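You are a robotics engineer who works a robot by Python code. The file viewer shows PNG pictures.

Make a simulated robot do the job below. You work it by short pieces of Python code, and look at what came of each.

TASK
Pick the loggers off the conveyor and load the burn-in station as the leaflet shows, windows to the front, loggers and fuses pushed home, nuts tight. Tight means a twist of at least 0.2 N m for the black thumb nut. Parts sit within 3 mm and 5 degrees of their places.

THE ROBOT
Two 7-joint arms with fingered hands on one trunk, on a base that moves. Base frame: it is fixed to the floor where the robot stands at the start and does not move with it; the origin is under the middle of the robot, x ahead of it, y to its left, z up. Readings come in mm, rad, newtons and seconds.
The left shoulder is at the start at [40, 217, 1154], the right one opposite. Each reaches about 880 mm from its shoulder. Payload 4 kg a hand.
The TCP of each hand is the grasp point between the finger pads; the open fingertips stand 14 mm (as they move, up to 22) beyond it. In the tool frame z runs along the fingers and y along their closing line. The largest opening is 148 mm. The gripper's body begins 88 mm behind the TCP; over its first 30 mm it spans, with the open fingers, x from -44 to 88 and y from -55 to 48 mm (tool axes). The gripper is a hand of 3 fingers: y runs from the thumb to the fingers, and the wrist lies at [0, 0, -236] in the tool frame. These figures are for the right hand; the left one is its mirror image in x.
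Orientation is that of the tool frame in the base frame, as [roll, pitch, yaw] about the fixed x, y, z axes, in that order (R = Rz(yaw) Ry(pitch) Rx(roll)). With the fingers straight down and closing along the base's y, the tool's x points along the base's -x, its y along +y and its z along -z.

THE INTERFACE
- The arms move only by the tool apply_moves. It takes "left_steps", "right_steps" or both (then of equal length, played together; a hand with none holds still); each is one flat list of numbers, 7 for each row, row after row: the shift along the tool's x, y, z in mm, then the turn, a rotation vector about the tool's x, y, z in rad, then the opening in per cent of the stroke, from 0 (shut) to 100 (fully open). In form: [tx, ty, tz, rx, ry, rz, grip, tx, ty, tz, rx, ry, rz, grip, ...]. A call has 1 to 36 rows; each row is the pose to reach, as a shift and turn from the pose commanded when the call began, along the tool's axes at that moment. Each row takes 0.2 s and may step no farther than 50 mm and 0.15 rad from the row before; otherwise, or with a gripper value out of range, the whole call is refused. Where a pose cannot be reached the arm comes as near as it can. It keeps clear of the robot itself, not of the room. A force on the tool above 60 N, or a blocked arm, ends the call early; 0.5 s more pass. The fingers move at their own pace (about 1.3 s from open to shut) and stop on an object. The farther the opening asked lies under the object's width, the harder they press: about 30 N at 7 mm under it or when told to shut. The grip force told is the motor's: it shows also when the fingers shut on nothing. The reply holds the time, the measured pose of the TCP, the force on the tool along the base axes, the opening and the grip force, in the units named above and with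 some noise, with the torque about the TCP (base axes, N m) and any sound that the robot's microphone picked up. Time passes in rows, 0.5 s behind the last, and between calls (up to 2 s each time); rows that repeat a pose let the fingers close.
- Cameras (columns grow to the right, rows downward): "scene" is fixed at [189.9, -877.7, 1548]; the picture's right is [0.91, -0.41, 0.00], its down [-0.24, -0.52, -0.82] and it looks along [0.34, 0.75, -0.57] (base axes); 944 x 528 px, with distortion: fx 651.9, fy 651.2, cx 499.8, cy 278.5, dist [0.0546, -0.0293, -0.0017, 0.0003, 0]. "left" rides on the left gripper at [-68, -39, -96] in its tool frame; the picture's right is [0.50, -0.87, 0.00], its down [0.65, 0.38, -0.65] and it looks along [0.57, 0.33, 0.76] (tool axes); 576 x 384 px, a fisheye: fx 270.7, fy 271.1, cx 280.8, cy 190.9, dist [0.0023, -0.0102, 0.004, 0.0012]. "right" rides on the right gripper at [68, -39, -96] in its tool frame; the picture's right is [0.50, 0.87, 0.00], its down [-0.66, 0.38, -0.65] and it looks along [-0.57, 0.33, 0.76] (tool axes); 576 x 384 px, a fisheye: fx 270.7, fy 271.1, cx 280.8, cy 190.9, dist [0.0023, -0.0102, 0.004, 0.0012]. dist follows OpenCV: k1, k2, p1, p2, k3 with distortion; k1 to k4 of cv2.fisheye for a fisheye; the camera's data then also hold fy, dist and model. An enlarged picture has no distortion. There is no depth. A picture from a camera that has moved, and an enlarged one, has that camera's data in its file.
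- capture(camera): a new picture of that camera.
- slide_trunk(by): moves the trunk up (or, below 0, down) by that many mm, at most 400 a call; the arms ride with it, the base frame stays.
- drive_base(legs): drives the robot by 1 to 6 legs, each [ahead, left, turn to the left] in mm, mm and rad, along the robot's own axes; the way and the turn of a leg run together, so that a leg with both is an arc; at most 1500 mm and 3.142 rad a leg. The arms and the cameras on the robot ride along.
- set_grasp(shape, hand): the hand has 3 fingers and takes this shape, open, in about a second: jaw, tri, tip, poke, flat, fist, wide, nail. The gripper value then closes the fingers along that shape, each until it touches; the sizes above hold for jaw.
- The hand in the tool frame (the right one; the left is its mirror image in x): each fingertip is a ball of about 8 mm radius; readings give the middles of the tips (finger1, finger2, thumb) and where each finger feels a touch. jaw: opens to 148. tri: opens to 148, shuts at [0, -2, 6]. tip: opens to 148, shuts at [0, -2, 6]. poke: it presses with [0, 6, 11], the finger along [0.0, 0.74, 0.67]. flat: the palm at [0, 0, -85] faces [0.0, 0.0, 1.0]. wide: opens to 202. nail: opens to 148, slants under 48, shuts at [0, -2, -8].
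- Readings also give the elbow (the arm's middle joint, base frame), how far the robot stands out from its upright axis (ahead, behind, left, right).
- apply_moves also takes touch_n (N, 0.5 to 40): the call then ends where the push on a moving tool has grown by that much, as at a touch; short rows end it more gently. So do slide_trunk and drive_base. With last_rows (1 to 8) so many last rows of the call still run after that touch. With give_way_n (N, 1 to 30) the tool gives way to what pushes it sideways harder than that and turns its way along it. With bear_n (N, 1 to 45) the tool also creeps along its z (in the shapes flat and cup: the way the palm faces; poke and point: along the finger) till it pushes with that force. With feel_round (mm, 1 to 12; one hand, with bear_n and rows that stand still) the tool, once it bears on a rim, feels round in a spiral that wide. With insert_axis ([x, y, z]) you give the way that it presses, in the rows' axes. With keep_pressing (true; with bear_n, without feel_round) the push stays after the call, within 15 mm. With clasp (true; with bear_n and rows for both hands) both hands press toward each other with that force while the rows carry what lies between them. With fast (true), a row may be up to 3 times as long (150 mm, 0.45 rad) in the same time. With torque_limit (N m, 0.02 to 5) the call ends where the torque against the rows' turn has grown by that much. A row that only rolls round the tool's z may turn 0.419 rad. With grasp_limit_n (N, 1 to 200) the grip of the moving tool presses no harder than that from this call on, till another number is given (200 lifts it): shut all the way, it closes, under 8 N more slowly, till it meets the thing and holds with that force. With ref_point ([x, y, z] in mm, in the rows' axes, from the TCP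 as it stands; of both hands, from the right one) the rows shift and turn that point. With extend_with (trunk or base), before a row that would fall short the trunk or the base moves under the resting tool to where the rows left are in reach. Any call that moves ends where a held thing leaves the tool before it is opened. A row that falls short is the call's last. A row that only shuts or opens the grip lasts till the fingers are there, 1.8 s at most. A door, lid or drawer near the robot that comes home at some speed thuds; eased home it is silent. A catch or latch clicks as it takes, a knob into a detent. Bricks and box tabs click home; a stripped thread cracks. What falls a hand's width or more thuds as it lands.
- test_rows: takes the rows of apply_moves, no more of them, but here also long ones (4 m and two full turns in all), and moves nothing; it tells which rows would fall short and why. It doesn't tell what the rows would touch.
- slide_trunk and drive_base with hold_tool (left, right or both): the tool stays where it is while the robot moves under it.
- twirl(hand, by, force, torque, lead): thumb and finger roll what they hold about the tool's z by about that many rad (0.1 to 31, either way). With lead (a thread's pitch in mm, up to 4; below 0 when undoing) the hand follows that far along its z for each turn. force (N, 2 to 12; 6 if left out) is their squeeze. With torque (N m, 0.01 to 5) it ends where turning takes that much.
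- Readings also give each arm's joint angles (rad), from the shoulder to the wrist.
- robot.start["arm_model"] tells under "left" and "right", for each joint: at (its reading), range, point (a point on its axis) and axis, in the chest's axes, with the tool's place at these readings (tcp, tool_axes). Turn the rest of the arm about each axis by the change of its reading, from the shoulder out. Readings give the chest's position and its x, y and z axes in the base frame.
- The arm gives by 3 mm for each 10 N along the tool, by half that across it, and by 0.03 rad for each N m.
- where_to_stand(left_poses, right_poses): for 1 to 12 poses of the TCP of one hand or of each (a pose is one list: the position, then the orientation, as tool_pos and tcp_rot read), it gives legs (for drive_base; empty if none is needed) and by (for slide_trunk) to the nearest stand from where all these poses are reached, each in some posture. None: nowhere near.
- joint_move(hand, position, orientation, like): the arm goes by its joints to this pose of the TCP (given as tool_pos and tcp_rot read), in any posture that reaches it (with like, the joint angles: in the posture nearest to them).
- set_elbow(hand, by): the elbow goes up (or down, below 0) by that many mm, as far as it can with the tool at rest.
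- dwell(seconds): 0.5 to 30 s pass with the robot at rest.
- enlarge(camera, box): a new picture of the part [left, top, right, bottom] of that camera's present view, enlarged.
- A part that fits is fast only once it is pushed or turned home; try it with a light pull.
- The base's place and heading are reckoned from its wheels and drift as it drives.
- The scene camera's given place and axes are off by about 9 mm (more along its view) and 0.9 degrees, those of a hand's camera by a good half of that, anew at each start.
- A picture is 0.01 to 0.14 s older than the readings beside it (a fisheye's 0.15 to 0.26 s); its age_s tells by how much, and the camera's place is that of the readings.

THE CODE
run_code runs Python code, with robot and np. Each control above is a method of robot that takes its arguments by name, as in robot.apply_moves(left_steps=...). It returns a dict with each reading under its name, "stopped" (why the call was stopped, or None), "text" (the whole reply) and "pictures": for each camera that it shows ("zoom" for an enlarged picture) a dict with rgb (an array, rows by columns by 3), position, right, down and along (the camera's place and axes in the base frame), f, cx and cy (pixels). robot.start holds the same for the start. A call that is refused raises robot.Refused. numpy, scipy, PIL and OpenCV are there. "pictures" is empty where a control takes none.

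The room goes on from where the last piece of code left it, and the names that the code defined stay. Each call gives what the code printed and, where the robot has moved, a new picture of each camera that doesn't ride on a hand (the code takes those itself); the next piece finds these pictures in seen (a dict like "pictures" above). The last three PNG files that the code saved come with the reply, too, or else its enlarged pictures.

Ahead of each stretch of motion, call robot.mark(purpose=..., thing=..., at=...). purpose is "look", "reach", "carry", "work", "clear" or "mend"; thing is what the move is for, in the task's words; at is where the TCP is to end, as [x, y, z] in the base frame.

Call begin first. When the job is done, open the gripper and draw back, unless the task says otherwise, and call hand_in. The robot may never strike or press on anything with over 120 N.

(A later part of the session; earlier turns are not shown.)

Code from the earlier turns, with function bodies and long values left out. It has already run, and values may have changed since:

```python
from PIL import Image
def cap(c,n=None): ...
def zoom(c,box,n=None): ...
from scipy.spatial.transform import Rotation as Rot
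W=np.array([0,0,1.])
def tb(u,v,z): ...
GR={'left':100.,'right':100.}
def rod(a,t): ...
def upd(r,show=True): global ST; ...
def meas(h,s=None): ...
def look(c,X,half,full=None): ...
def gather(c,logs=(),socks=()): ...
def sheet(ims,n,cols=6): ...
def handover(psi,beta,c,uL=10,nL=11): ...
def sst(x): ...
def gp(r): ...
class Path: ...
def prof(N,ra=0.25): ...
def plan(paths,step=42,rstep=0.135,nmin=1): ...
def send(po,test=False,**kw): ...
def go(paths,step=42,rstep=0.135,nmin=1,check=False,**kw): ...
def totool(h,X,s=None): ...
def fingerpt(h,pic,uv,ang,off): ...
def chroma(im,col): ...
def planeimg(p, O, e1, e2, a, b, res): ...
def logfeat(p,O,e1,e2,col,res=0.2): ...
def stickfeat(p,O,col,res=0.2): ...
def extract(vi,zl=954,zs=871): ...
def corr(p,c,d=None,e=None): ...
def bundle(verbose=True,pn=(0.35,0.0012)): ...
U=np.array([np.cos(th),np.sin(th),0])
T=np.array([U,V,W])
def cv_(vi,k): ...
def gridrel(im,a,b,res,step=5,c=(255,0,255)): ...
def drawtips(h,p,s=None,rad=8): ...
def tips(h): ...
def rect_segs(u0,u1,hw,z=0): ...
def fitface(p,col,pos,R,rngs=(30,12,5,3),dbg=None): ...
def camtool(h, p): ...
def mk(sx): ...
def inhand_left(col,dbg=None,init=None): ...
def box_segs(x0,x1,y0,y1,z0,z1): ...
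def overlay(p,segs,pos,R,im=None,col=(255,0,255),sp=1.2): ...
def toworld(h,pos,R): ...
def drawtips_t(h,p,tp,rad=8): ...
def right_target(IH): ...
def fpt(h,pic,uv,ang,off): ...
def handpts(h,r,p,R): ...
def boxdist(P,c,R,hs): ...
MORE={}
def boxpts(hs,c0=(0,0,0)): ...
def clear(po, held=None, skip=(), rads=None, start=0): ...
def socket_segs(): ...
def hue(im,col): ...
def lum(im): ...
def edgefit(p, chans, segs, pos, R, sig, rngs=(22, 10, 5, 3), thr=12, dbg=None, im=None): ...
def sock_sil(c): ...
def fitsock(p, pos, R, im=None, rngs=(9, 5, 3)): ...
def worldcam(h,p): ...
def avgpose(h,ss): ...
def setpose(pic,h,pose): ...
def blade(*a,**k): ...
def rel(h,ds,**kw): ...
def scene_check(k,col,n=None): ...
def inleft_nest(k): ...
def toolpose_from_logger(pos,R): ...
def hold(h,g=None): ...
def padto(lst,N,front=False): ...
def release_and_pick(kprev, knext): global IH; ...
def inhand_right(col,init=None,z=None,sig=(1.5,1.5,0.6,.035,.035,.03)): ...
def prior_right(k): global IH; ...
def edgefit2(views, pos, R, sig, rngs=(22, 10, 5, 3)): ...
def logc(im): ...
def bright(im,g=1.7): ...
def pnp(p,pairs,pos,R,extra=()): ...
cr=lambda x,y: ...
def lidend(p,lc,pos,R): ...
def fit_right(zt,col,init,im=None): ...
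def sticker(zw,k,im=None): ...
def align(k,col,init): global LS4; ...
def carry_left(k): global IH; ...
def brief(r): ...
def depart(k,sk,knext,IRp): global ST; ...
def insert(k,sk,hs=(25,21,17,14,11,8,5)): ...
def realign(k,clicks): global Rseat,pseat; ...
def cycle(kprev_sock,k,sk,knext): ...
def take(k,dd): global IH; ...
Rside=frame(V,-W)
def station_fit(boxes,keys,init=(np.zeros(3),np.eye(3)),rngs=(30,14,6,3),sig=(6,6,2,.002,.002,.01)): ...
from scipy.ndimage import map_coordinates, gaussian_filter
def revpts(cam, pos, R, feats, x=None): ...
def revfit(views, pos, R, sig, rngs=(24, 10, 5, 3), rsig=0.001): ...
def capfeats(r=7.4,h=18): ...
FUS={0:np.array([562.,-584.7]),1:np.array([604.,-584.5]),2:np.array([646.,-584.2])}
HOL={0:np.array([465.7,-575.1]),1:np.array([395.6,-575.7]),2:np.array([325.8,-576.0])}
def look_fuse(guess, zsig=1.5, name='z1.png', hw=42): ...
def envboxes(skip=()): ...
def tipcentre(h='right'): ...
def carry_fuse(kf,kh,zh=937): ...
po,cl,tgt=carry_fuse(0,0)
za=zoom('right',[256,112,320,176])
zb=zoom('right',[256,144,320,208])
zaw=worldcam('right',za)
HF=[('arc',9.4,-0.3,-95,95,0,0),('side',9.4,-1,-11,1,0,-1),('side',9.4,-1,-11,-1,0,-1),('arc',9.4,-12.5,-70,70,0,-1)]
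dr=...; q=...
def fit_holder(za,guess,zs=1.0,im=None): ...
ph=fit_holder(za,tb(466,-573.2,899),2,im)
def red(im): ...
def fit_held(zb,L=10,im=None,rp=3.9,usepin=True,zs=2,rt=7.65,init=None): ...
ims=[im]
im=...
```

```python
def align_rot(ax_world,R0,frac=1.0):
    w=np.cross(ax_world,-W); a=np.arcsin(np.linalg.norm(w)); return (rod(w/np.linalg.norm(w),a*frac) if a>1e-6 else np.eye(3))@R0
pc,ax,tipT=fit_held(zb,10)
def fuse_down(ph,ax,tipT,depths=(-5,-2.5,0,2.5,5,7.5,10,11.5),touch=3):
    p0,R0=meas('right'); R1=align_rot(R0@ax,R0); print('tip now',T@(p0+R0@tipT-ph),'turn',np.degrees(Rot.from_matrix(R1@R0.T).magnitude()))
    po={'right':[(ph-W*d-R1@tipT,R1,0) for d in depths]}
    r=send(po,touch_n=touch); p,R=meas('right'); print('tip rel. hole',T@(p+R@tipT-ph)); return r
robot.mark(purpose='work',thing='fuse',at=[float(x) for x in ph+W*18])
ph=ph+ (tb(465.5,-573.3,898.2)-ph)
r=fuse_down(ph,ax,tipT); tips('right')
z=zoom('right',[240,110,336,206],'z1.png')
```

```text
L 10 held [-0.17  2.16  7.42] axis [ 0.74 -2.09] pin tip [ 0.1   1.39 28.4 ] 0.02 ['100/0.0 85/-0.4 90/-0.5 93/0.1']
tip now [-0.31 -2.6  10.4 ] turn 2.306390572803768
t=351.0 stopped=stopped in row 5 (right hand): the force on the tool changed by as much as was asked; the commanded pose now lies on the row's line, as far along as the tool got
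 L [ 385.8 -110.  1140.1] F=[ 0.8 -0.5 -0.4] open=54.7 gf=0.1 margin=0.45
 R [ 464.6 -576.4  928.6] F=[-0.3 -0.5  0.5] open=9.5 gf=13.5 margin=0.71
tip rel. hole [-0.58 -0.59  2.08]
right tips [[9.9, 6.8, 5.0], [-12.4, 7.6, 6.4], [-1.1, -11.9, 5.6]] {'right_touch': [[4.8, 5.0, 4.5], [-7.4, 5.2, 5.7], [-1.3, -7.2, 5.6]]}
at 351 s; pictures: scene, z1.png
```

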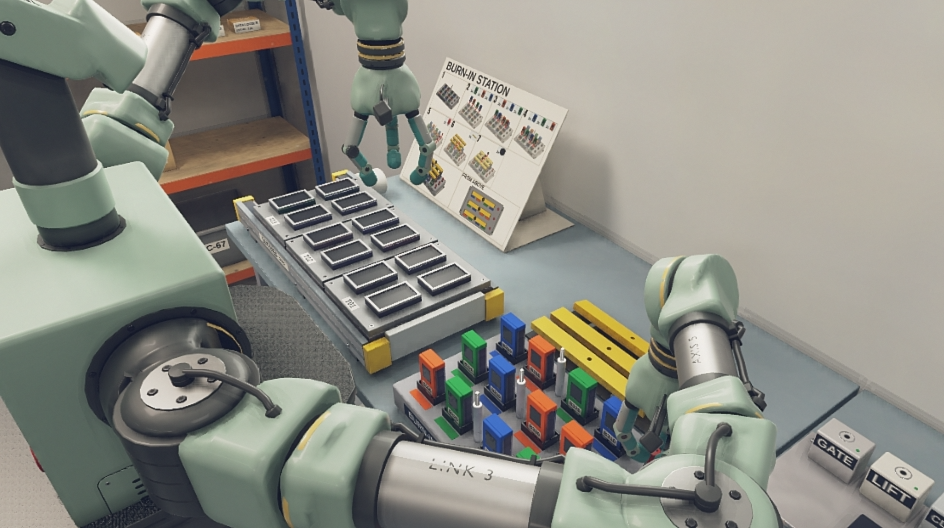

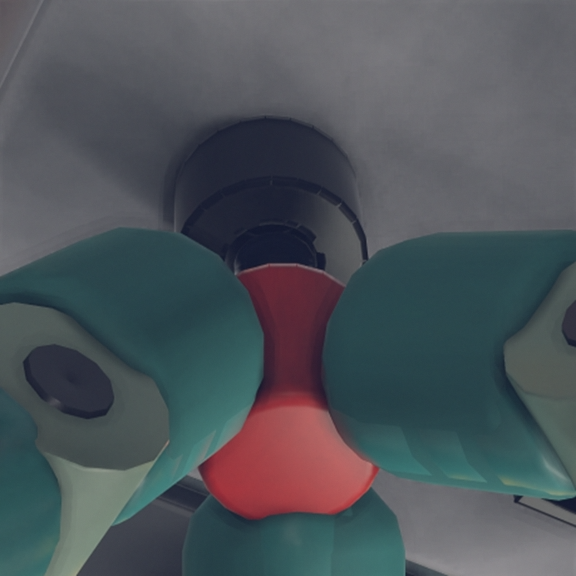

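```python
za2=zoom('right',[256,112,320,176]); zb2=zoom('right',[256,144,320,208])
im=bright(za2['rgb'],2.2); ph2=fit_holder(za2,ph,2,im)
im2=bright(zb2['rgb']); fit_held(zb2,10,im2,usepin=False)
g=np.clip((za2['rgb'].astype(float)-15)*5,0,255).astype(np.uint8)
sheet([g,im2,im,bright(zb['rgb'])],'z1.png',2)
```

```text
holder [ 465.65 -573.92  897.55] 0.00 ['80/-0.4 76/0.5 60/0.6']
L 10 held [-0.35  2.04  7.98] axis [ 4.62 -5.15] pin tip [ 1.34  0.15 28.83] 0.01 ['100/0.1 85/-0.3 90/-0.1']
at 351 s; pictures: z1.png
```

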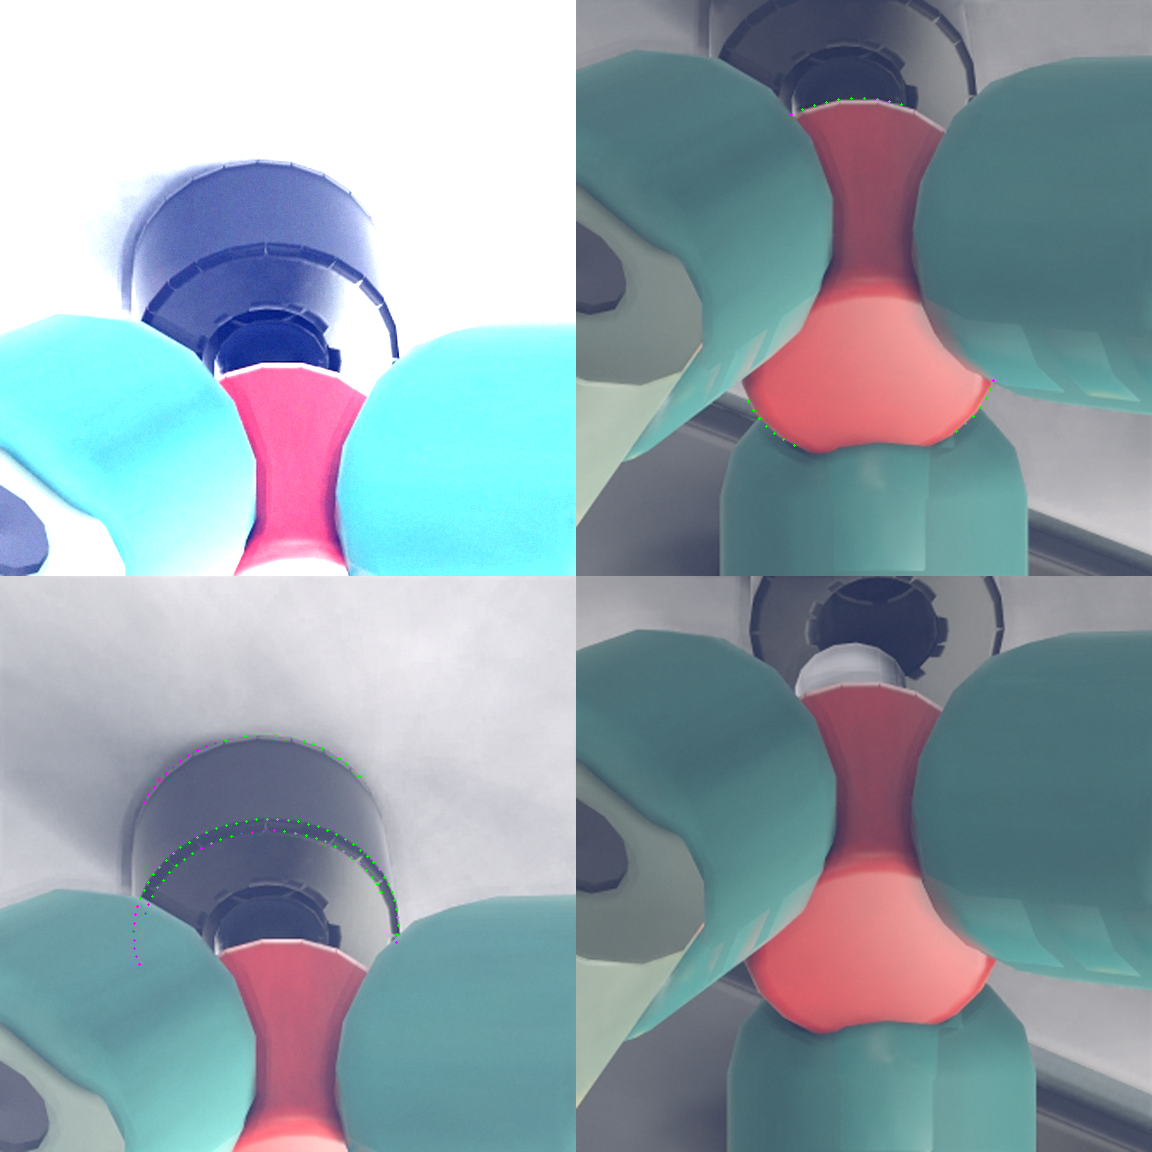

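```python
acc=np.mean([zoom('right',[270,132,302,164])['rgb'].astype(float) for _ in range(4)],0)
g=np.clip((acc-np.percentile(acc,1))*5,0,255).astype(np.uint8); Image.fromarray(g).save('z1.png')
for L in (10,11,12):
    im2=bright(zb['rgb']); pc,ax,tp=fit_held(zb,L,im2)
```

```text
L 10 held [-0.17  2.16  7.42] axis [ 0.74 -2.09] pin tip [ 0.1   1.39 28.4 ] 0.02 ['100/0.0 85/-0.4 90/-0.5 93/0.1']
L 11 held [-0.59  1.96  8.33] axis [-0.97  0.3 ] pin tip [-0.96  2.07 30.33] 0.02 ['57/0.2 14/-0.0 90/-0.1 93/-0.1']
L 12 held [-0.61  1.73  8.49] axis [-2.47  1.96] pin tip [-1.6   2.51 31.46] 0.04 ['42/0.1 14/-0.1 90/-0.1 93/-0.3']
at 351 s; pictures: z1.png
```

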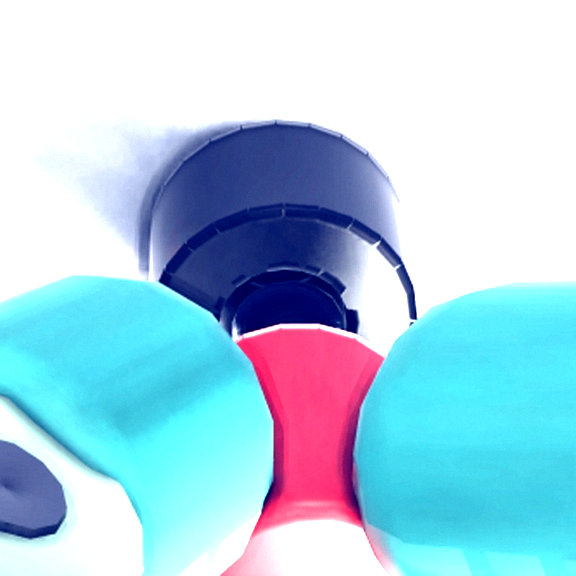

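```python
sh=tb(-0.75,-0.75,0)
r=rel('right',[(sh-W*d,0) for d in (0.5,3,6,9,12,14)],touch_n=6); tips('right')
p,R=meas('right'); print('tip rel. hole',T@(p+R@tipT-ph))
z=zoom('right',[240,110,336,206],'z1.png')
```

```text
t=353.2 stopped=stopped in row 6 (right hand): the force on the tool changed by as much as was asked; the commanded pose now lies on the row's line, as far along as the tool got
 L [ 385.7 -109.9 1140.1] F=[-0.4  0.3 -0.8] open=54.7 gf=0.0 margin=0.45
 R [ 464.  -575.7  918.1] F=[-0.7 -0.1  2.5] open=9.6 gf=20.5 margin=0.70
  >> heard: snap
right tips [[9.9, 6.8, 5.0], [-12.5, 7.8, 6.4], [-1.1, -11.9, 5.6]] {'right_touch': [[4.7, 3.9, 4.6], [-8.1, 4.5, 5.9], [-1.4, -7.0, 6.4]]}
tip rel. hole [-1.2   0.07 -8.42]
at 353 s; pictures: scene, z1.png
```

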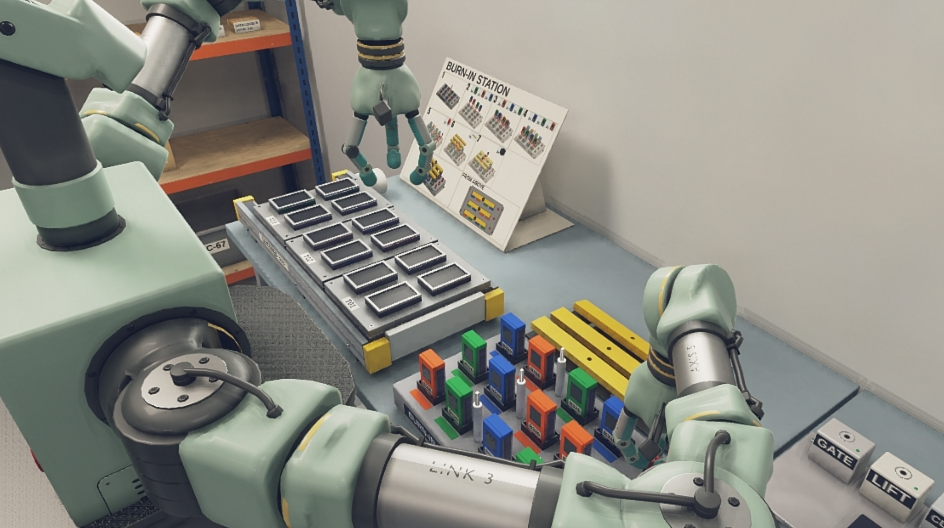

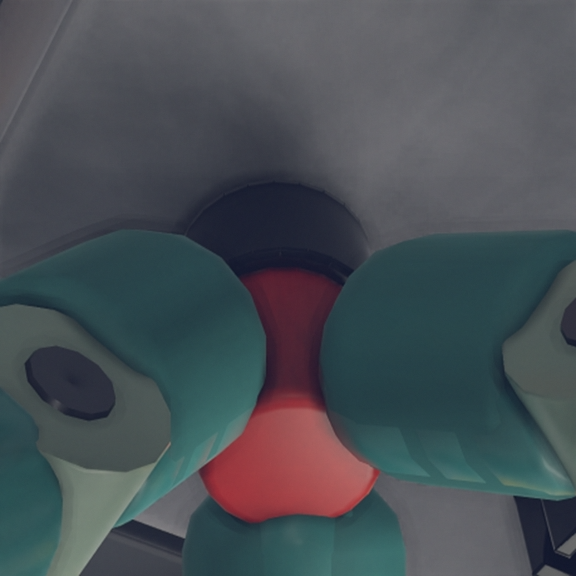

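```python
def seat_check():
    za=zoom('right',[256,128,320,192]); zb=zoom('right',[256,144,320,208]); im2=bright(zb['rgb']); pc,ax,tp=fit_held(zb,11,im2,usepin=False)
    g=np.clip((za['rgb'].astype(float)-15)*4,0,255).astype(np.uint8); sheet([g,im2],'z1.png',2)
    p,R=meas('right'); print('cap bottom',T@(p+R@(pc+ax*11)))
seat_check()
```

```text
L 11 held [-0.49  2.16  7.71] axis [ 3.44 -4.57] pin tip [ 0.83  0.4  29.6 ] 0.02 ['100/0.0 85/-0.2 90/-0.0']
cap bottom [ 464.09 -573.73  899.51]
at 353 s; pictures: z1.png
```

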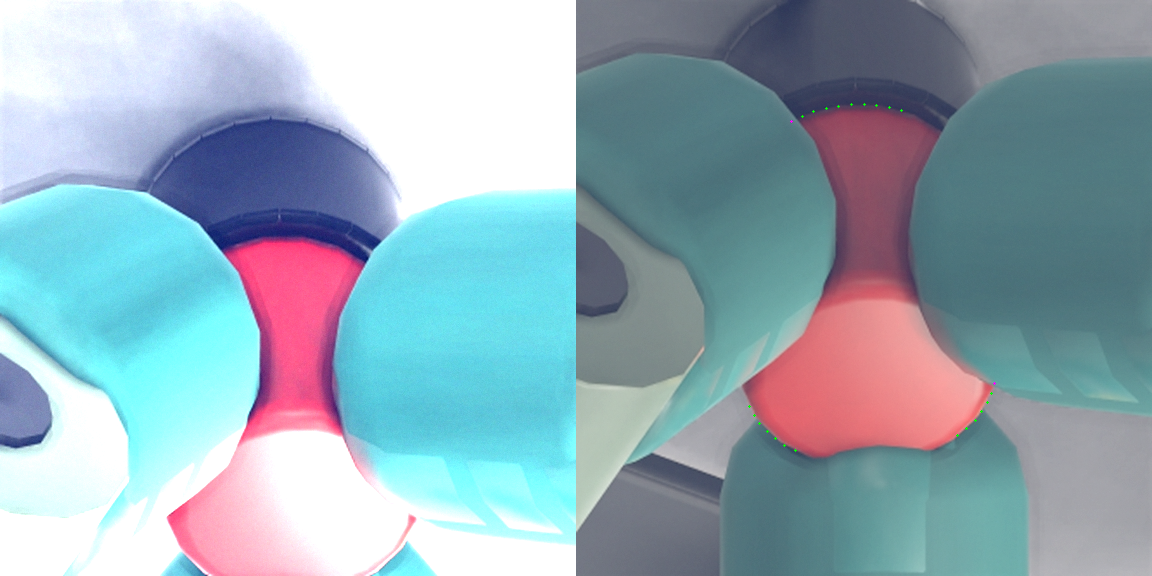

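```python
def leave_to(tgt,R1=None,g1=None,up=34,zc=945,gopen=gp(20),mid=None,rr=(0.2,0.9),step=38):
    p0,R0=meas('right'); R1=Rside if R1 is None else R1; g1=gopen if g1 is None else g1
    d=(tgt-p0)*[1,1,0]; e=d/np.linalg.norm(d); s=p0+W*1.5
    a=tgt.copy(); a[2]=zc
    pts=mid or [s+W*(up-10),s+W*(up+4)+e*20,a-e*22,tgt+W*16,tgt]
    po=plan([Path('right',pts,R1,g1,rr=rr,start=(s,R0,gopen))],step=step)
    po['right']=[(s,R0,gopen),(s,R0,gopen)]+po['right']
    print([tuple(int(round(y)) for y in T@x[0]) for x in po['right']]); return po
MORE['hf0']=(tb(465.3,-573.5,902),(7,7,15.5))
FUS[1]=np.array([604.5,-583.3]); FUS[2]=np.array([646.5,-583.1])
for k in(1,2): MORE['fuse%d'%k]=(tb(*FUS[k],865),(7,7,15))
po=leave_to(tb(*FUS[1],903)); cl=clear(po,start=3)
import inspect; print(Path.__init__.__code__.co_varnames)
```

```text
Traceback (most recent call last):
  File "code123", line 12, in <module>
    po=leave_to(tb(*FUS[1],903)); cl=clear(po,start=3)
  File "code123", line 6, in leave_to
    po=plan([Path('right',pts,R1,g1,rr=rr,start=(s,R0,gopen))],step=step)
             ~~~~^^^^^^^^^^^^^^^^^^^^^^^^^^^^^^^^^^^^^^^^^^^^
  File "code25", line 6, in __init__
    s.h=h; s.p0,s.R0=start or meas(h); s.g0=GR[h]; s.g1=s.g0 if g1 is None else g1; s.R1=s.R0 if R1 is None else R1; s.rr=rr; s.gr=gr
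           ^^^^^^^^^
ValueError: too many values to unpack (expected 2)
at 353 s; pictures: none, as the robot has not moved
```

```python
def leave_to(tgt,R1=None,g1=None,up=34,zc=945,gopen=gp(20),mid=None,rr=(0.2,0.9),gr=(0.2,0.8),step=38,nopen=2):
    p0,R0=meas('right'); R1=Rside if R1 is None else R1; g1=gopen if g1 is None else g1
    d=(tgt-p0)*[1,1,0]; e=d/np.linalg.norm(d); s=p0+W*1.2
    a=tgt.copy(); a[2]=zc
    pts=mid or [s+W*(up-10),s+W*(up+4)+e*20,a-e*22,tgt+W*16,tgt]
    P=Path('right',pts,R1,g1,rr=rr,gr=gr,start=(s,R0)); P.g0=gopen
    po=plan([P],step=step)
    po['right']=[(s,R0,gopen)]*nopen+po['right']
    print([tuple(int(round(y)) for y in T@x[0]) for x in po['right']]); return po
po=leave_to(tb(*FUS[1],903)); cl=clear(po,start=3)
assert cl>2
robot.mark(purpose='reach',thing='fuse',at=[float(x) for x in tb(*FUS[1],879)])
r=send(po)
pf=look_fuse(tb(*FUS[1],879),1.5); cap('right','r.png');
```

```text
[(464, -576, 919), (464, -576, 919), (465, -576, 933), (487, -577, 954), (521, -579, 953), (554, -581, 948), (587, -582, 938), (603, -583, 915), (604, -583, 903)]
clearance [(12.0, 'r:hf0', 3), (12.1, 'r:fuse1', 8), (16.7, 'r:fuse2', 8), (20.6, 'r:L23', 3), (36.9, 'r:L13', 3)] rows 9
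t=355.5 stopped=None
 L [ 385.5 -109.7 1140.3] F=[-0.7  1.   0.9] open=54.7 gf=0.1 margin=0.46
 R [ 602.8 -582.3  904.8] F=[-0.4 -0.6 -0.3] open=23.9 gf=0.0 margin=0.75
fuse top [ 604.83 -582.84  878.9 ] dr 0.05 ['96/0.1 84/-0.2 100/0.0 100/-0.0']
at 356 s; pictures: scene, z1.png, r.png
```

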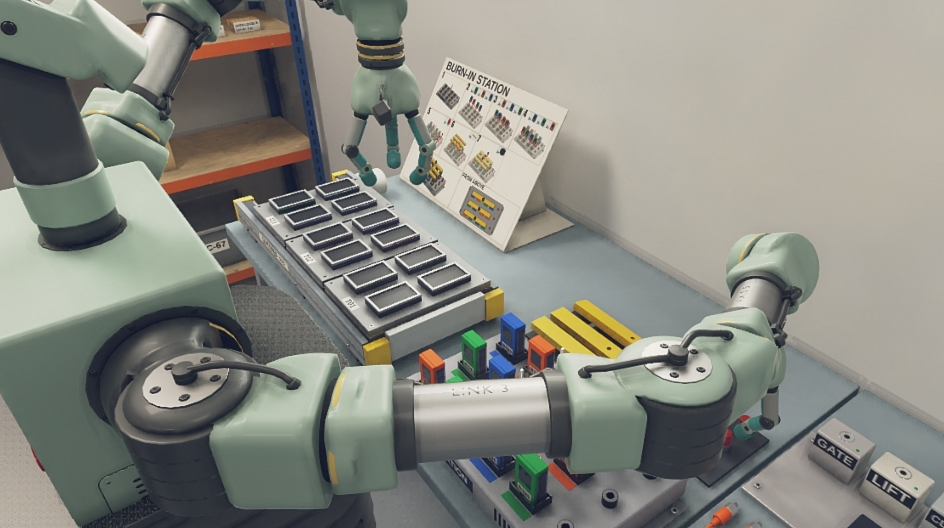

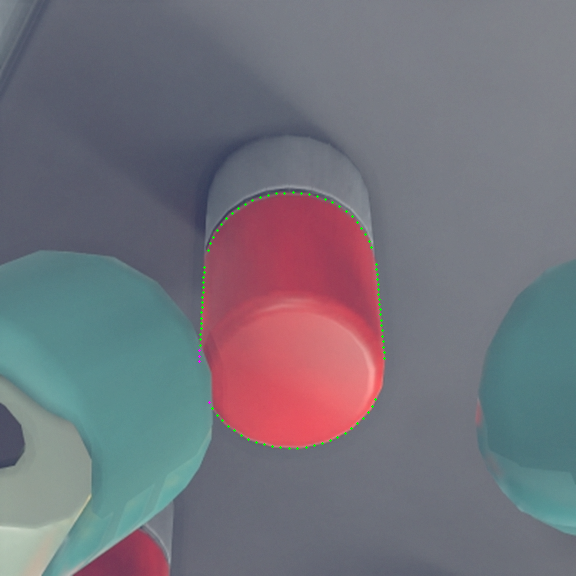

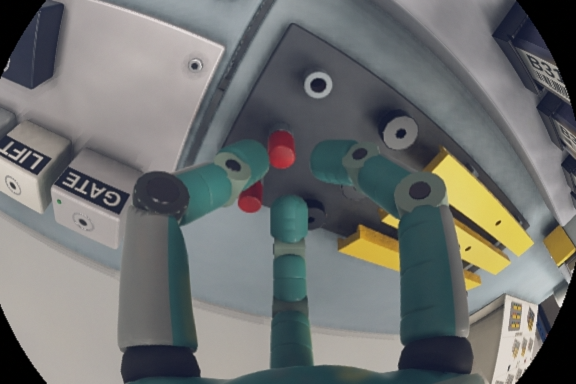

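```python
def grab_fuse(pf):
    p0,R0=meas('right'); g=GR['right']; tgt=pf+tb(1.0,-1.0,-0.3)
    po={'right':[(p0+(tgt-p0)*[1,1,0.55],Rside,g),(tgt,Rside,g),(tgt,Rside,0),(tgt,Rside,0),(tgt,Rside,0)]}
    r=send(po,grasp_limit_n=20); tips('right'); c,rr=tipcentre(); print(c,rr); return 11<rr<15.5 and r['right_gripper_force']>8
def look_insert(kh):
    za=zoom('right',[256,112,320,176]); zb=zoom('right',[256,144,320,208])
    im=bright(za['rgb'],2.2); ph=fit_holder(za,tb(*HOL[kh],898.2),1.0,im)
    im2=bright(zb['rgb']); pc,ax,tp=fit_held(zb,11,im2); sheet([im,im2],'z1.png',2); return ph,ax,tp,za,zb
HOL[1]=np.array([395.4,-574.0]); HOL[2]=np.array([325.6,-574.3])
ok=grab_fuse(pf); assert ok
def carry_fuse(kf,kh,zh=936,zc=958):
    p0,R0=meas('right'); c,rr=tipcentre(); c=c+[1.2,1.3]
    tgt=tb(*HOL[kh],zh)-Rside@np.r_[c,0]
    d=(tgt-p0)*[1,1,0]; e=d/np.linalg.norm(d); q=T@p0; qt=T@tgt
    pts=[p0+W*22,p0+W*50+e*10,tb(q[0]-60,q[1]+1,zc),tb(470,qt[1],zc+2),tb(qt[0]+32,qt[1],zc),tgt+W*8+U*3,tgt]
    po=plan([Path('right',pts,Rside,0)],step=42)
    print([tuple(int(round(y)) for y in T@x[0]) for x in po['right']])
    MORE.pop('fuse%d'%kf,None)
    cl=clear(po,held=('right',np.r_[c,1],np.eye(3),(8,8,15),(0,0,15)),start=2)
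    return po,cl,tgt
po,cl,tgt=carry_fuse(1,1)
assert cl>6
robot.mark(purpose='carry',thing='fuse',at=[float(x) for x in tgt-W*18])
r=send(po); tips('right')
ph,ax,tipT,za,zb=look_insert(1)
```

```text
t=357.6 stopped=None
 L [ 385.9 -109.7 1140.1] F=[ 0.2 -1.1  0. ] open=54.7 gf=0.0 margin=0.46
 R [ 605.9 -583.4  876.3] F=[-0.3 -0.1 -0.5] open=11.6 gf=20.1 margin=0.75
  >> left_mean force: [0.0, -0.5, -0.01]
  >> right_mean force: [0.2, -0.28, 0.35]
right tips [[11.3, 7.1, 5.0], [-10.6, 5.7, 5.6], [0.0, -12.1, 5.1]] {'right_touch': [[6.7, 4.7, 5.1], [-6.7, 3.7, 6.2], [0.6, -8.2, 4.3]]}
[0.73 0.39] 12.514818602267079
[(605, -583, 892), (593, -583, 925), (559, -582, 949), (518, -580, 958), (477, -577, 959), (435, -576, 957), (406, -576, 946), (397, -576, 936)]
clearance [(9.9, 'held:hf0', 5), (17.5, 'held:station', 7), (21.7, 'r:L13', 7), (26.2, 'r:L23', 5), (26.9, 'r:hf0', 5)] rows 8
t=359.7 stopped=None
 L [ 386.1 -110.1 1140. ] F=[ 0.5 -0.  -0.1] open=54.7 gf=0.0 margin=0.45
 R [ 400.9 -573.9  934.7] F=[ 0.7 -0.  -0.3] open=11.6 gf=19.9 margin=0.45
right tips [[11.3, 7.1, 5.0], [-10.2, 5.4, 5.5], [0.0, -12.1, 5.1]] {'right_touch': [[7.9, 5.1, 5.3], [-6.1, 3.8, 6.1], [1.7, -6.7, 5.0]]}
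holder [ 393.8  -573.55  896.21] -0.00 ['100/-0.7 93/0.5 64/0.9']
L 11 held [0.96 0.5  4.92] axis [1.35 4.07] pin tip [ 1.48  2.06 26.86] -0.02 ['0/9.0 0/9.0 30/0.6 31/0.7']
at 360 s; pictures: scene, z1.png
```

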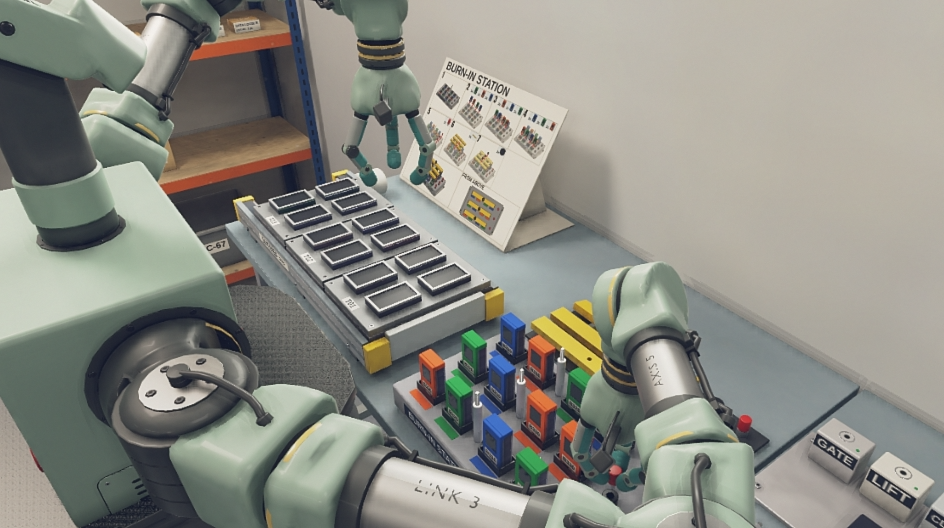

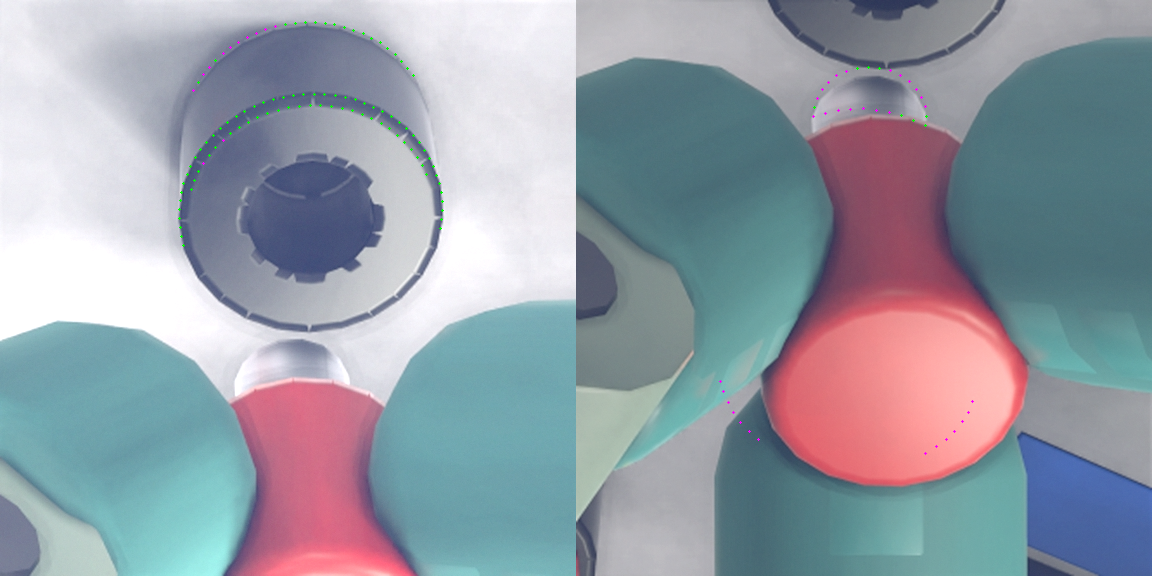

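```python
def fit_held(zb,L=11,im=None,rp=3.9,usepin=True,zs=2,rt=7.65,full=False,z0=6.5,ppol=0):
    zt=camtool('right',zb); c,rr=tipcentre(); c=c+[1.2,1.3]; Rf=np.diag([1.,-1,-1]); o=7.0
    F=[('arc',rt,o-0.5,100,180 if full else 138,0,1),('arc',rt,o-0.5,-180 if full else -138,-100,0,1),('arc',7.55,o-17.8,-28,28,0,1)]
    ch=[red(zb['rgb']),lum(zb['rgb'])*2]
    p,R,dr,q=revfit([(zt,ch,F,None)],np.r_[c,z0],Rf,(.6,.6,zs,.05,.05,1e-4),rngs=(45,30,20,10,5))
    if usepin: F+=[('arc',rp,o-18-L,-85,85,1,ppol)]
    p,R,dr,q=revfit([(zt,ch,F,im)],p,R,(.6,.6,zs,.1,.1,1e-4),rngs=(7,5,3),rsig=0.06)
    ax=-R[:,2]; tip=p+ax*(18+L-o); print('L',L,'held',p,'axis',np.degrees(ax[:2]),'pin tip',tip,'%.2f'%dr,q); return p,ax,tip
ims=[]
for L,up in((11,False),(10,True),(11,True),(12,True)):
    im=bright(zb['rgb']); fit_held(zb,L,im,usepin=up,full=True,z0=4); ims.append(im)
sheet(ims,'z1.png',2)
```

```text
L 11 held [2.81 1.77 2.44] axis [-0.47 -2.14] pin tip [ 2.63  0.95 24.42] 0.01 ['100/-0.1 100/0.1 100/-0.0']
L 10 held [2.88 1.74 2.37] axis [-0.68 -1.54] pin tip [ 2.64  1.18 23.36] 0.01 ['100/-0.1 100/-0.1 100/-0.1 93/0.1']
L 11 held [2.79 1.77 2.45] axis [-0.46 -2.29] pin tip [ 2.62  0.89 24.44] 0.01 ['100/-0.1 100/0.1 100/-0.0 31/-0.1']
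L 12 held [2.83 1.73 2.4 ] axis [-0.99 -2.34] pin tip [ 2.44  0.79 25.38] 0.01 ['100/0.0 100/-0.0 100/-0.1 31/-0.1']
at 360 s; pictures: z1.png
```

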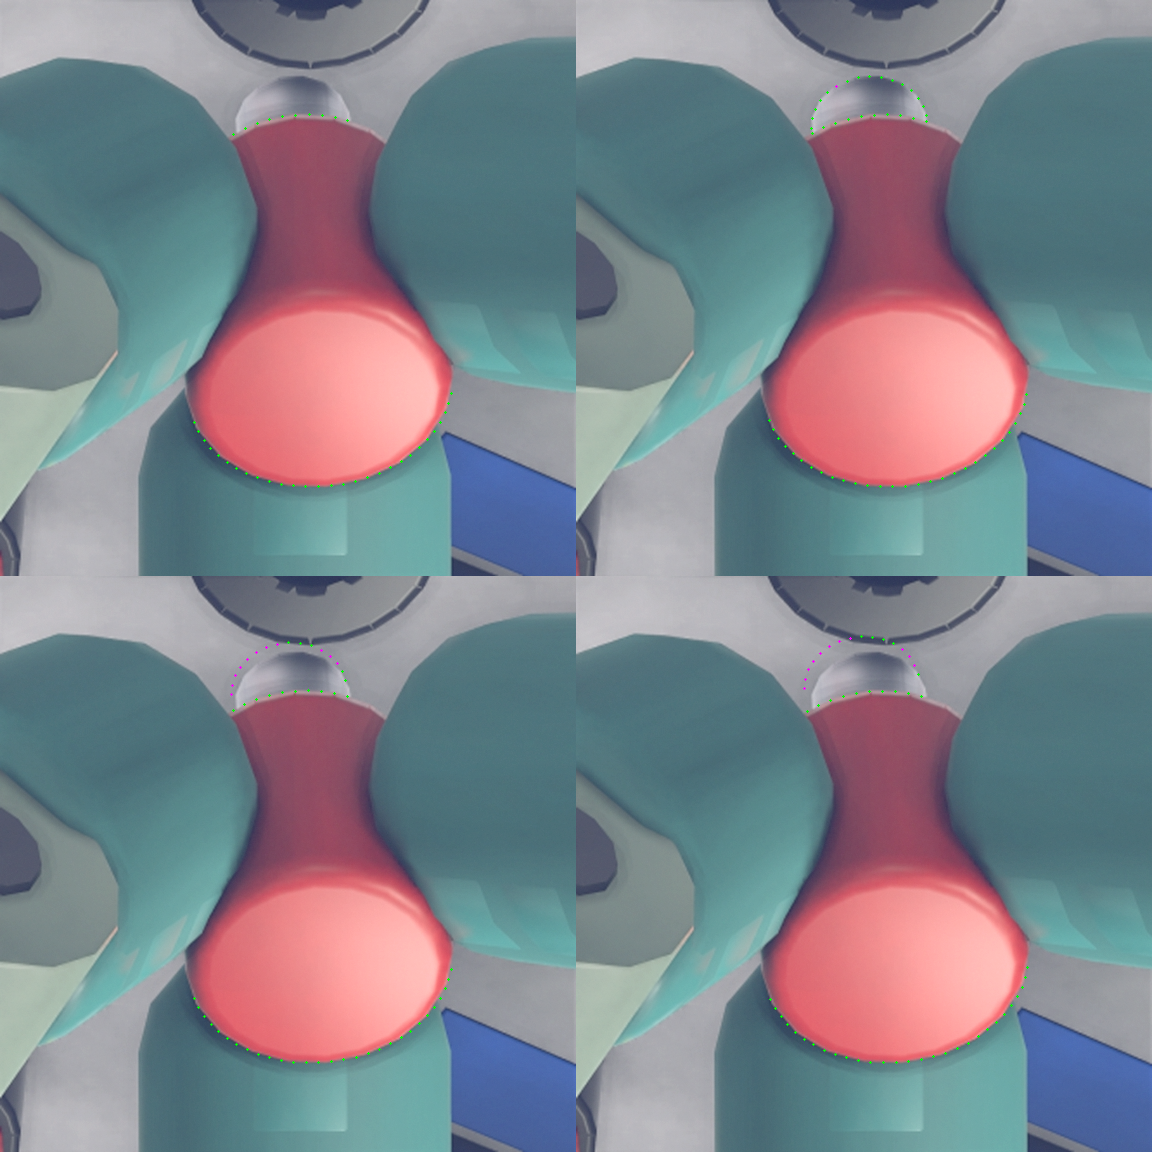

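```python
pc,ax,tipT=fit_held(zb,10,None,full=True,z0=3)
ph=fit_holder(za,ph,4.0)
def adj(ph,za,dz=2.1):
    o=worldcam('right',za)['position']; return ph+(o-ph)*dz/(o[2]-ph[2])
ph=adj(ph,za); print(T@ph)
robot.mark(purpose='work',thing='fuse',at=[float(x) for x in ph+W*14])
def fuse_down(ph,ax,tipT,depths=(-6,-3.5,-1.5,0.5,3,6,9,12,14),touch=5.5):
    p0,R0=meas('right'); R1=align_rot(R0@ax,R0); print('tip now',T@(p0+R0@tipT-ph),'turn',np.degrees(Rot.from_matrix(R1@R0.T).magnitude()))
    po={'right':[(ph-W*d-R1@tipT,R1,0) for d in depths]}
    r=send(po,touch_n=touch); p,R=meas('right'); print('tip rel. hole',T@(p+R@tipT-ph)); return r
r=fuse_down(ph,ax,tipT); tips('right')
za=zoom('right',[256,120,320,184]); zb=zoom('right',[256,144,320,208]); sheet([np.clip((za['rgb'].astype(float)-15)*4,0,255).astype(np.uint8),bright(zb['rgb'])],'z1.png',2)
```

```text
L 10 held [2.9  1.73 2.34] axis [-0.69 -1.53] pin tip [ 2.65  1.17 23.33] 0.01 ['100/-0.1 100/-0.1 100/-0.1 93/0.1']
holder [ 394.04 -573.4   895.61] 0.00 ['100/-0.7 93/0.5 64/0.5']
[ 393.06 -574.04  897.71]
tip now [ 5.35  1.25 13.64] turn 2.049972161859156
t=361.4 stopped=stopped in row 5 (right hand): the force on the tool changed by as much as was asked; the commanded pose now lies on the row's line, as far along as the tool got
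 L [ 385.9 -109.7 1140. ] F=[-1.1 -0.1 -1.1] open=54.7 gf=0.1 margin=0.45
 R [ 394.3 -579.   925.1] F=[1.3 0.4 1.3] open=11.6 gf=20.3 margin=0.45
tip rel. hole [-1.84 -3.12  4.16]
right tips [[11.3, 7.1, 5.0], [-10.2, 5.4, 5.5], [0.0, -12.1, 5.1]] {'right_touch': [[8.5, 5.7, 4.5], [-5.6, 3.9, 6.8], [1.3, -7.2, 5.5]]}
at 361 s; pictures: scene, z1.png
```

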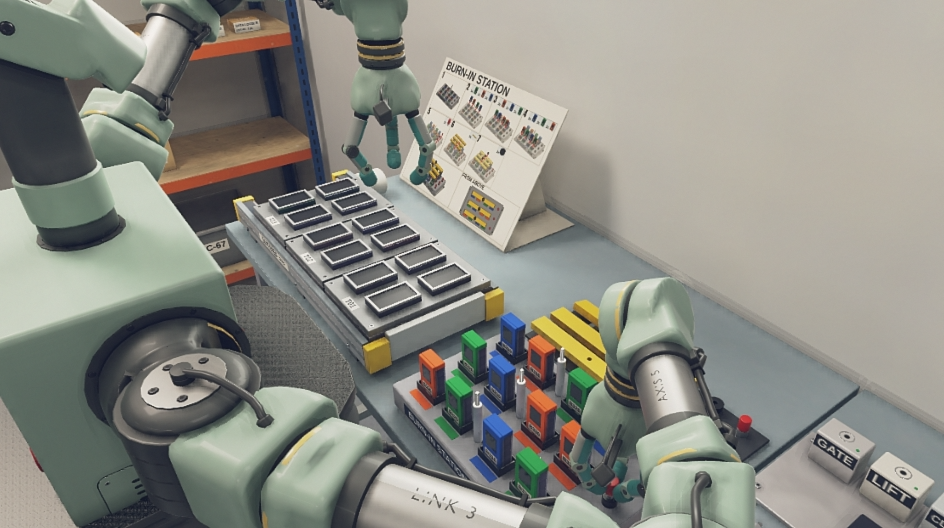

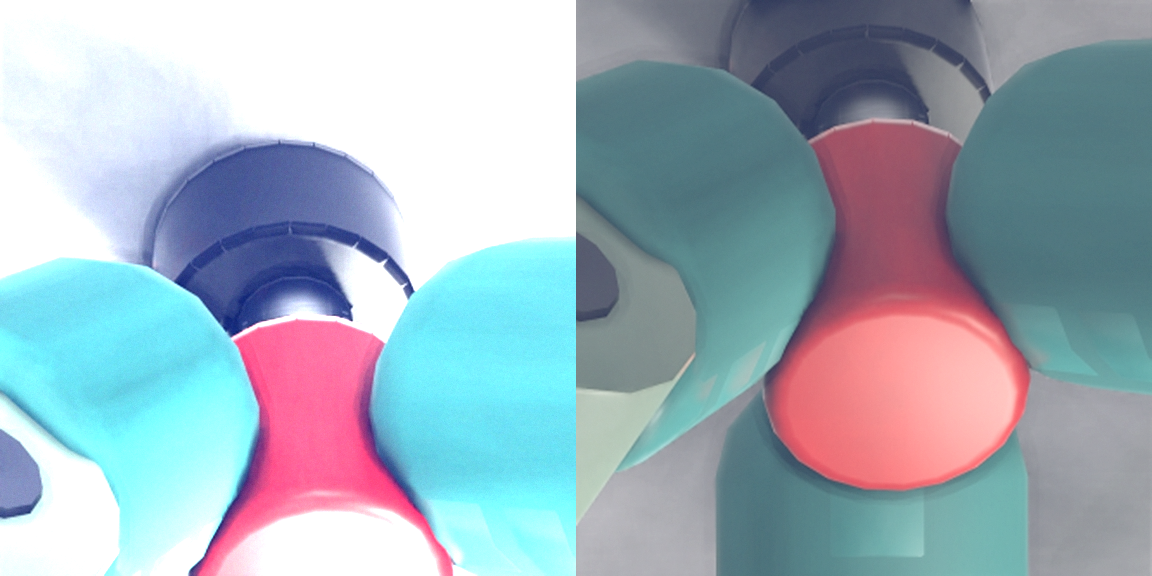

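```python
def fit_holder(za,guess,zs=1.0,im=None,aa=100):
    zaw=worldcam('right',za)
    HF=[('arc',9.43,-0.5,-aa,aa,0,-1),('arc',8.83,0,-min(70,aa),min(70,aa),0,1),('arc',9.43,-12.0,-60,60,0,-1)]
    ph,Rh,dr,q=revfit([(zaw,[lum(za['rgb'])*1.5],[HF[0],HF[2]],None)],guess,np.eye(3),(4,4,.5,1e-4,1e-4,1e-4),rngs=(30,14,8))
    ph,Rh,dr,q=revfit([(zaw,[lum(za['rgb'])*1.5],HF,im)],ph,np.eye(3),(4,4,zs,1e-4,1e-4,1e-4),rngs=(8,4,3),rsig=0.02); print('holder',T@ph,'%.2f'%dr,q); return ph
p0,R0=meas('right')
im2=bright(zb['rgb']); pc,ax,tipT2=fit_held(zb,10,im2,usepin=False,full=True,z0=3); tipw=p0+R0@tipT2; print('tip',T@tipw)
im=bright(za['rgb'],2.5); ph2=fit_holder(za,tipw-W*1,4,im,aa=60)
o=worldcam('right',za)['position']; ph2t=o+(ph2-o)*(o[2]-tipw[2])/(o[2]-ph2[2]); print('tip - hole at the same height',T@(tipw-ph2t))
sheet([im,im2],'z1.png',2)
acc=np.mean([zoom('right',[256,116,320,180])['rgb'].astype(float) for _ in range(4)],0)
Image.fromarray(np.clip((acc[200:400,180:420]-15)*3.5,0,255).astype(np.uint8)).resize((960,800),Image.BICUBIC).save('z2.png')
```

```text
L 10 held [2.91 1.82 2.  ] axis [-0.39 -2.19] pin tip [ 2.77  1.02 22.99] -0.00 ['100/-0.1 100/-0.1 100/-0.2']
tip [ 391.12 -577.32  902.21]
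holder [ 397.15 -573.25  893.24] 0.00 ['71/-1.4 80/0.5 96/0.8']
tip - hole at the same height [-1.15 -0.56  0.  ]
at 361 s; pictures: z1.png, z2.png
```

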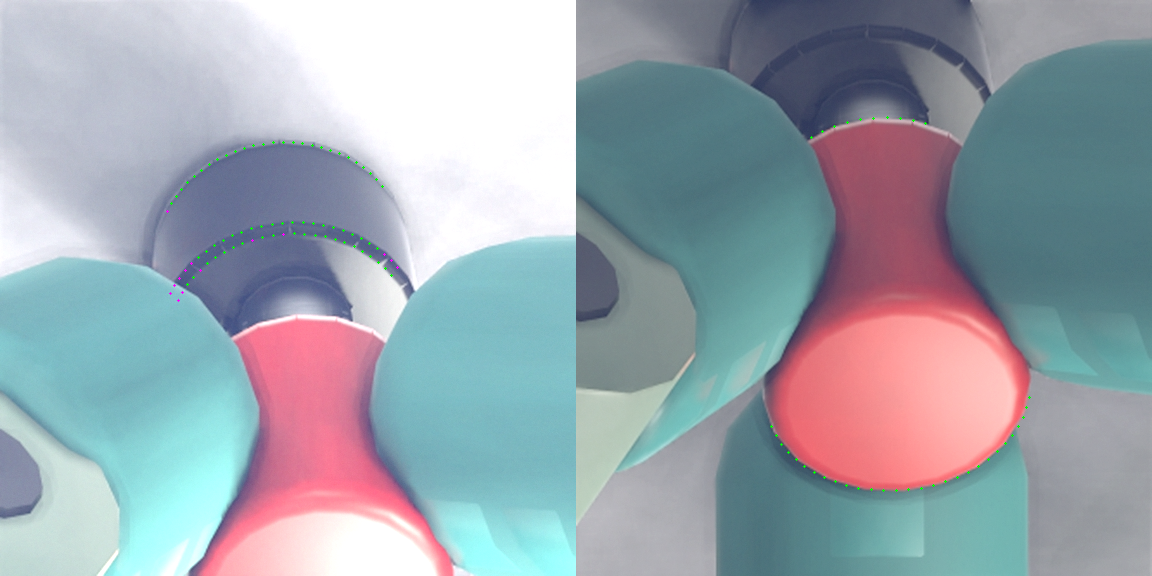

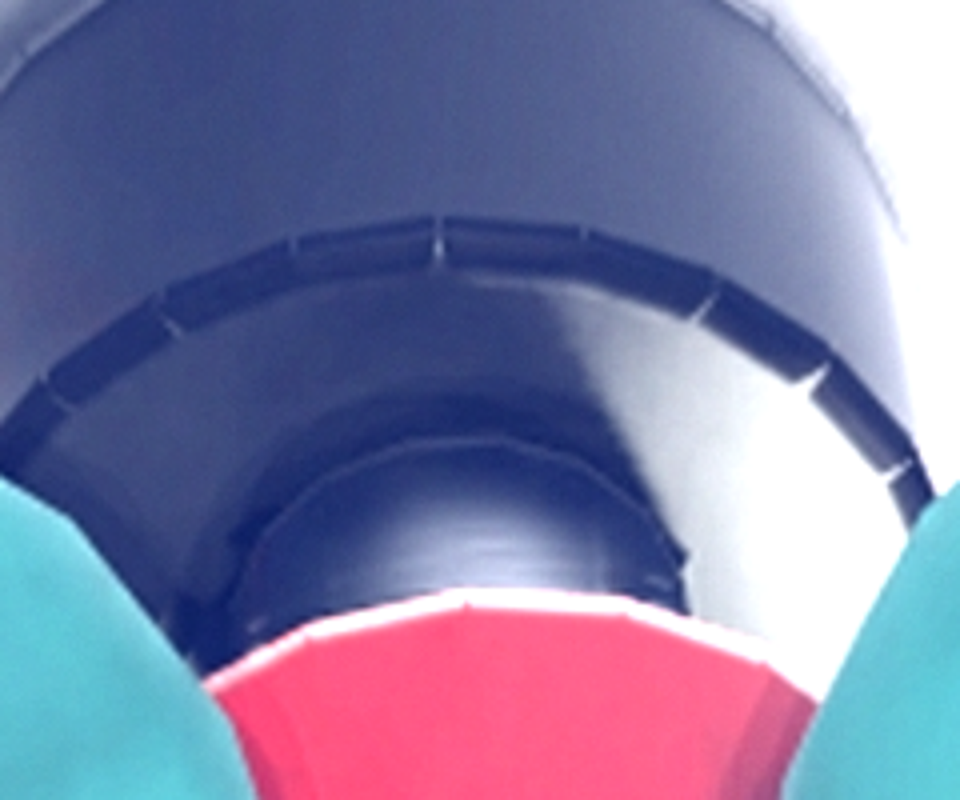

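```python
sh=tb(1.3,0.6,0)
r=rel('right',[(sh-W*d,0) for d in (-0.8,1.5,4,7,10,13,15)],touch_n=6); tips('right')
za=zoom('right',[256,120,320,184]); zb=zoom('right',[256,144,320,208]); sheet([np.clip((za['rgb'].astype(float)-15)*4,0,255).astype(np.uint8),bright(zb['rgb'])],'z1.png',2)
```

```text
t=362.8 stopped=stopped in row 5 (right hand): the force on the tool changed by as much as was asked; the commanded pose now lies on the row's line, as far along as the tool got
 L [ 386.  -109.9 1139.9] F=[ 0.3  0.  -0.3] open=54.7 gf=0.0 margin=0.45
 R [ 396.1 -576.9  925.3] F=[ 0.1 -0.   3. ] open=12.1 gf=20.2 margin=0.46
right tips [[11.3, 7.1, 5.0], [-10.2, 5.4, 5.5], [0.0, -12.1, 5.1]] {'right_touch': [[7.7, 5.4, 4.8], [-6.0, 3.4, 4.9], [1.0, -6.9, 5.2]]}
at 363 s; pictures: scene, z1.png
```

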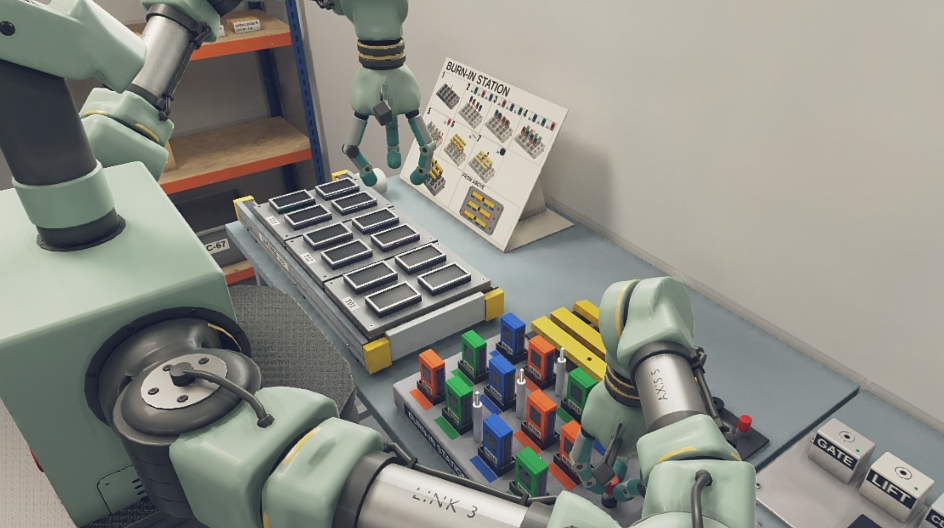

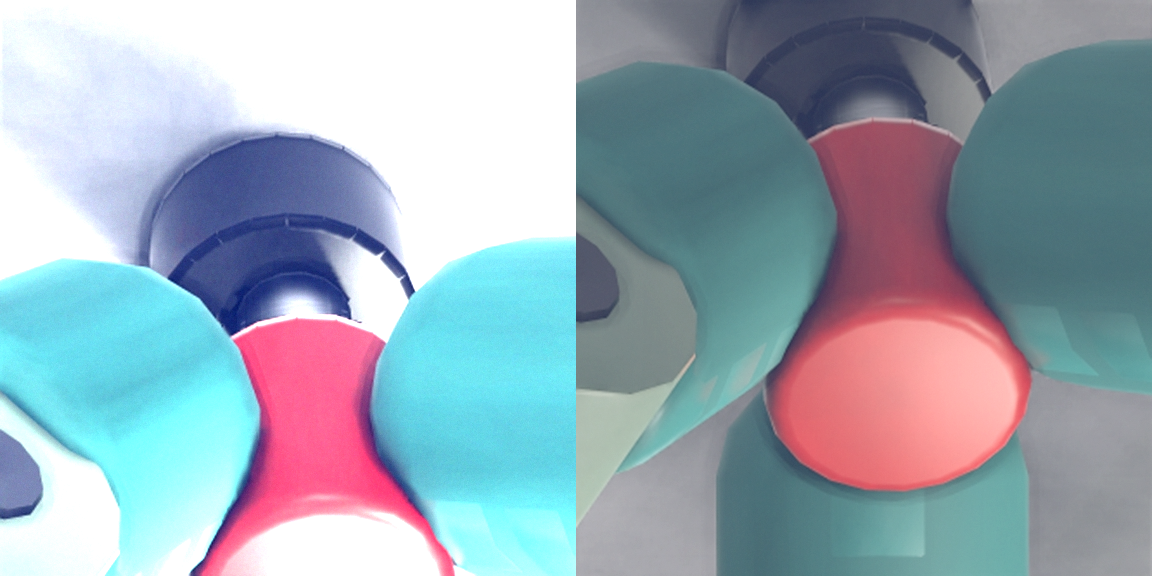

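```python
p0,R0=meas('right')
im2=bright(zb['rgb']); pc,ax,tipT2=fit_held(zb,10,im2,usepin=False,full=True,z0=3); tipw=p0+R0@tipT2; print('tip',T@tipw,'lean',np.degrees(T@R0@ax))
im=bright(za['rgb'],2.5); ph2=fit_holder(za,tipw-W*1,2,im,aa=55)
o=worldcam('right',za)['position']; ph2t=o+(ph2-o)*(o[2]-tipw[2])/(o[2]-ph2[2]); print('tip - hole at the same height',T@(tipw-ph2t))
acc=np.mean([zoom('right',[256,116,320,180])['rgb'].astype(float) for _ in range(4)],0)
Image.fromarray(np.clip((acc[200:400,180:420]-15)*3.5,0,255).astype(np.uint8)).resize((960,800),Image.BICUBIC).save('z2.png')
```

```text
L 10 held [3.03 1.78 1.81] axis [ 0.06 -2.88] pin tip [ 3.05  0.73 22.78] -0.00 ['100/-0.1 100/-0.0 100/-0.1']
tip [ 392.58 -575.48  902.61] lean [ -1.22  -1.29 -57.27]
holder [ 396.07 -573.4   898.43] -0.00 ['100/-0.8 83/0.5 46/0.5']
tip - hole at the same height [-1.24 -0.47  0.  ]
at 363 s; pictures: z2.png
```

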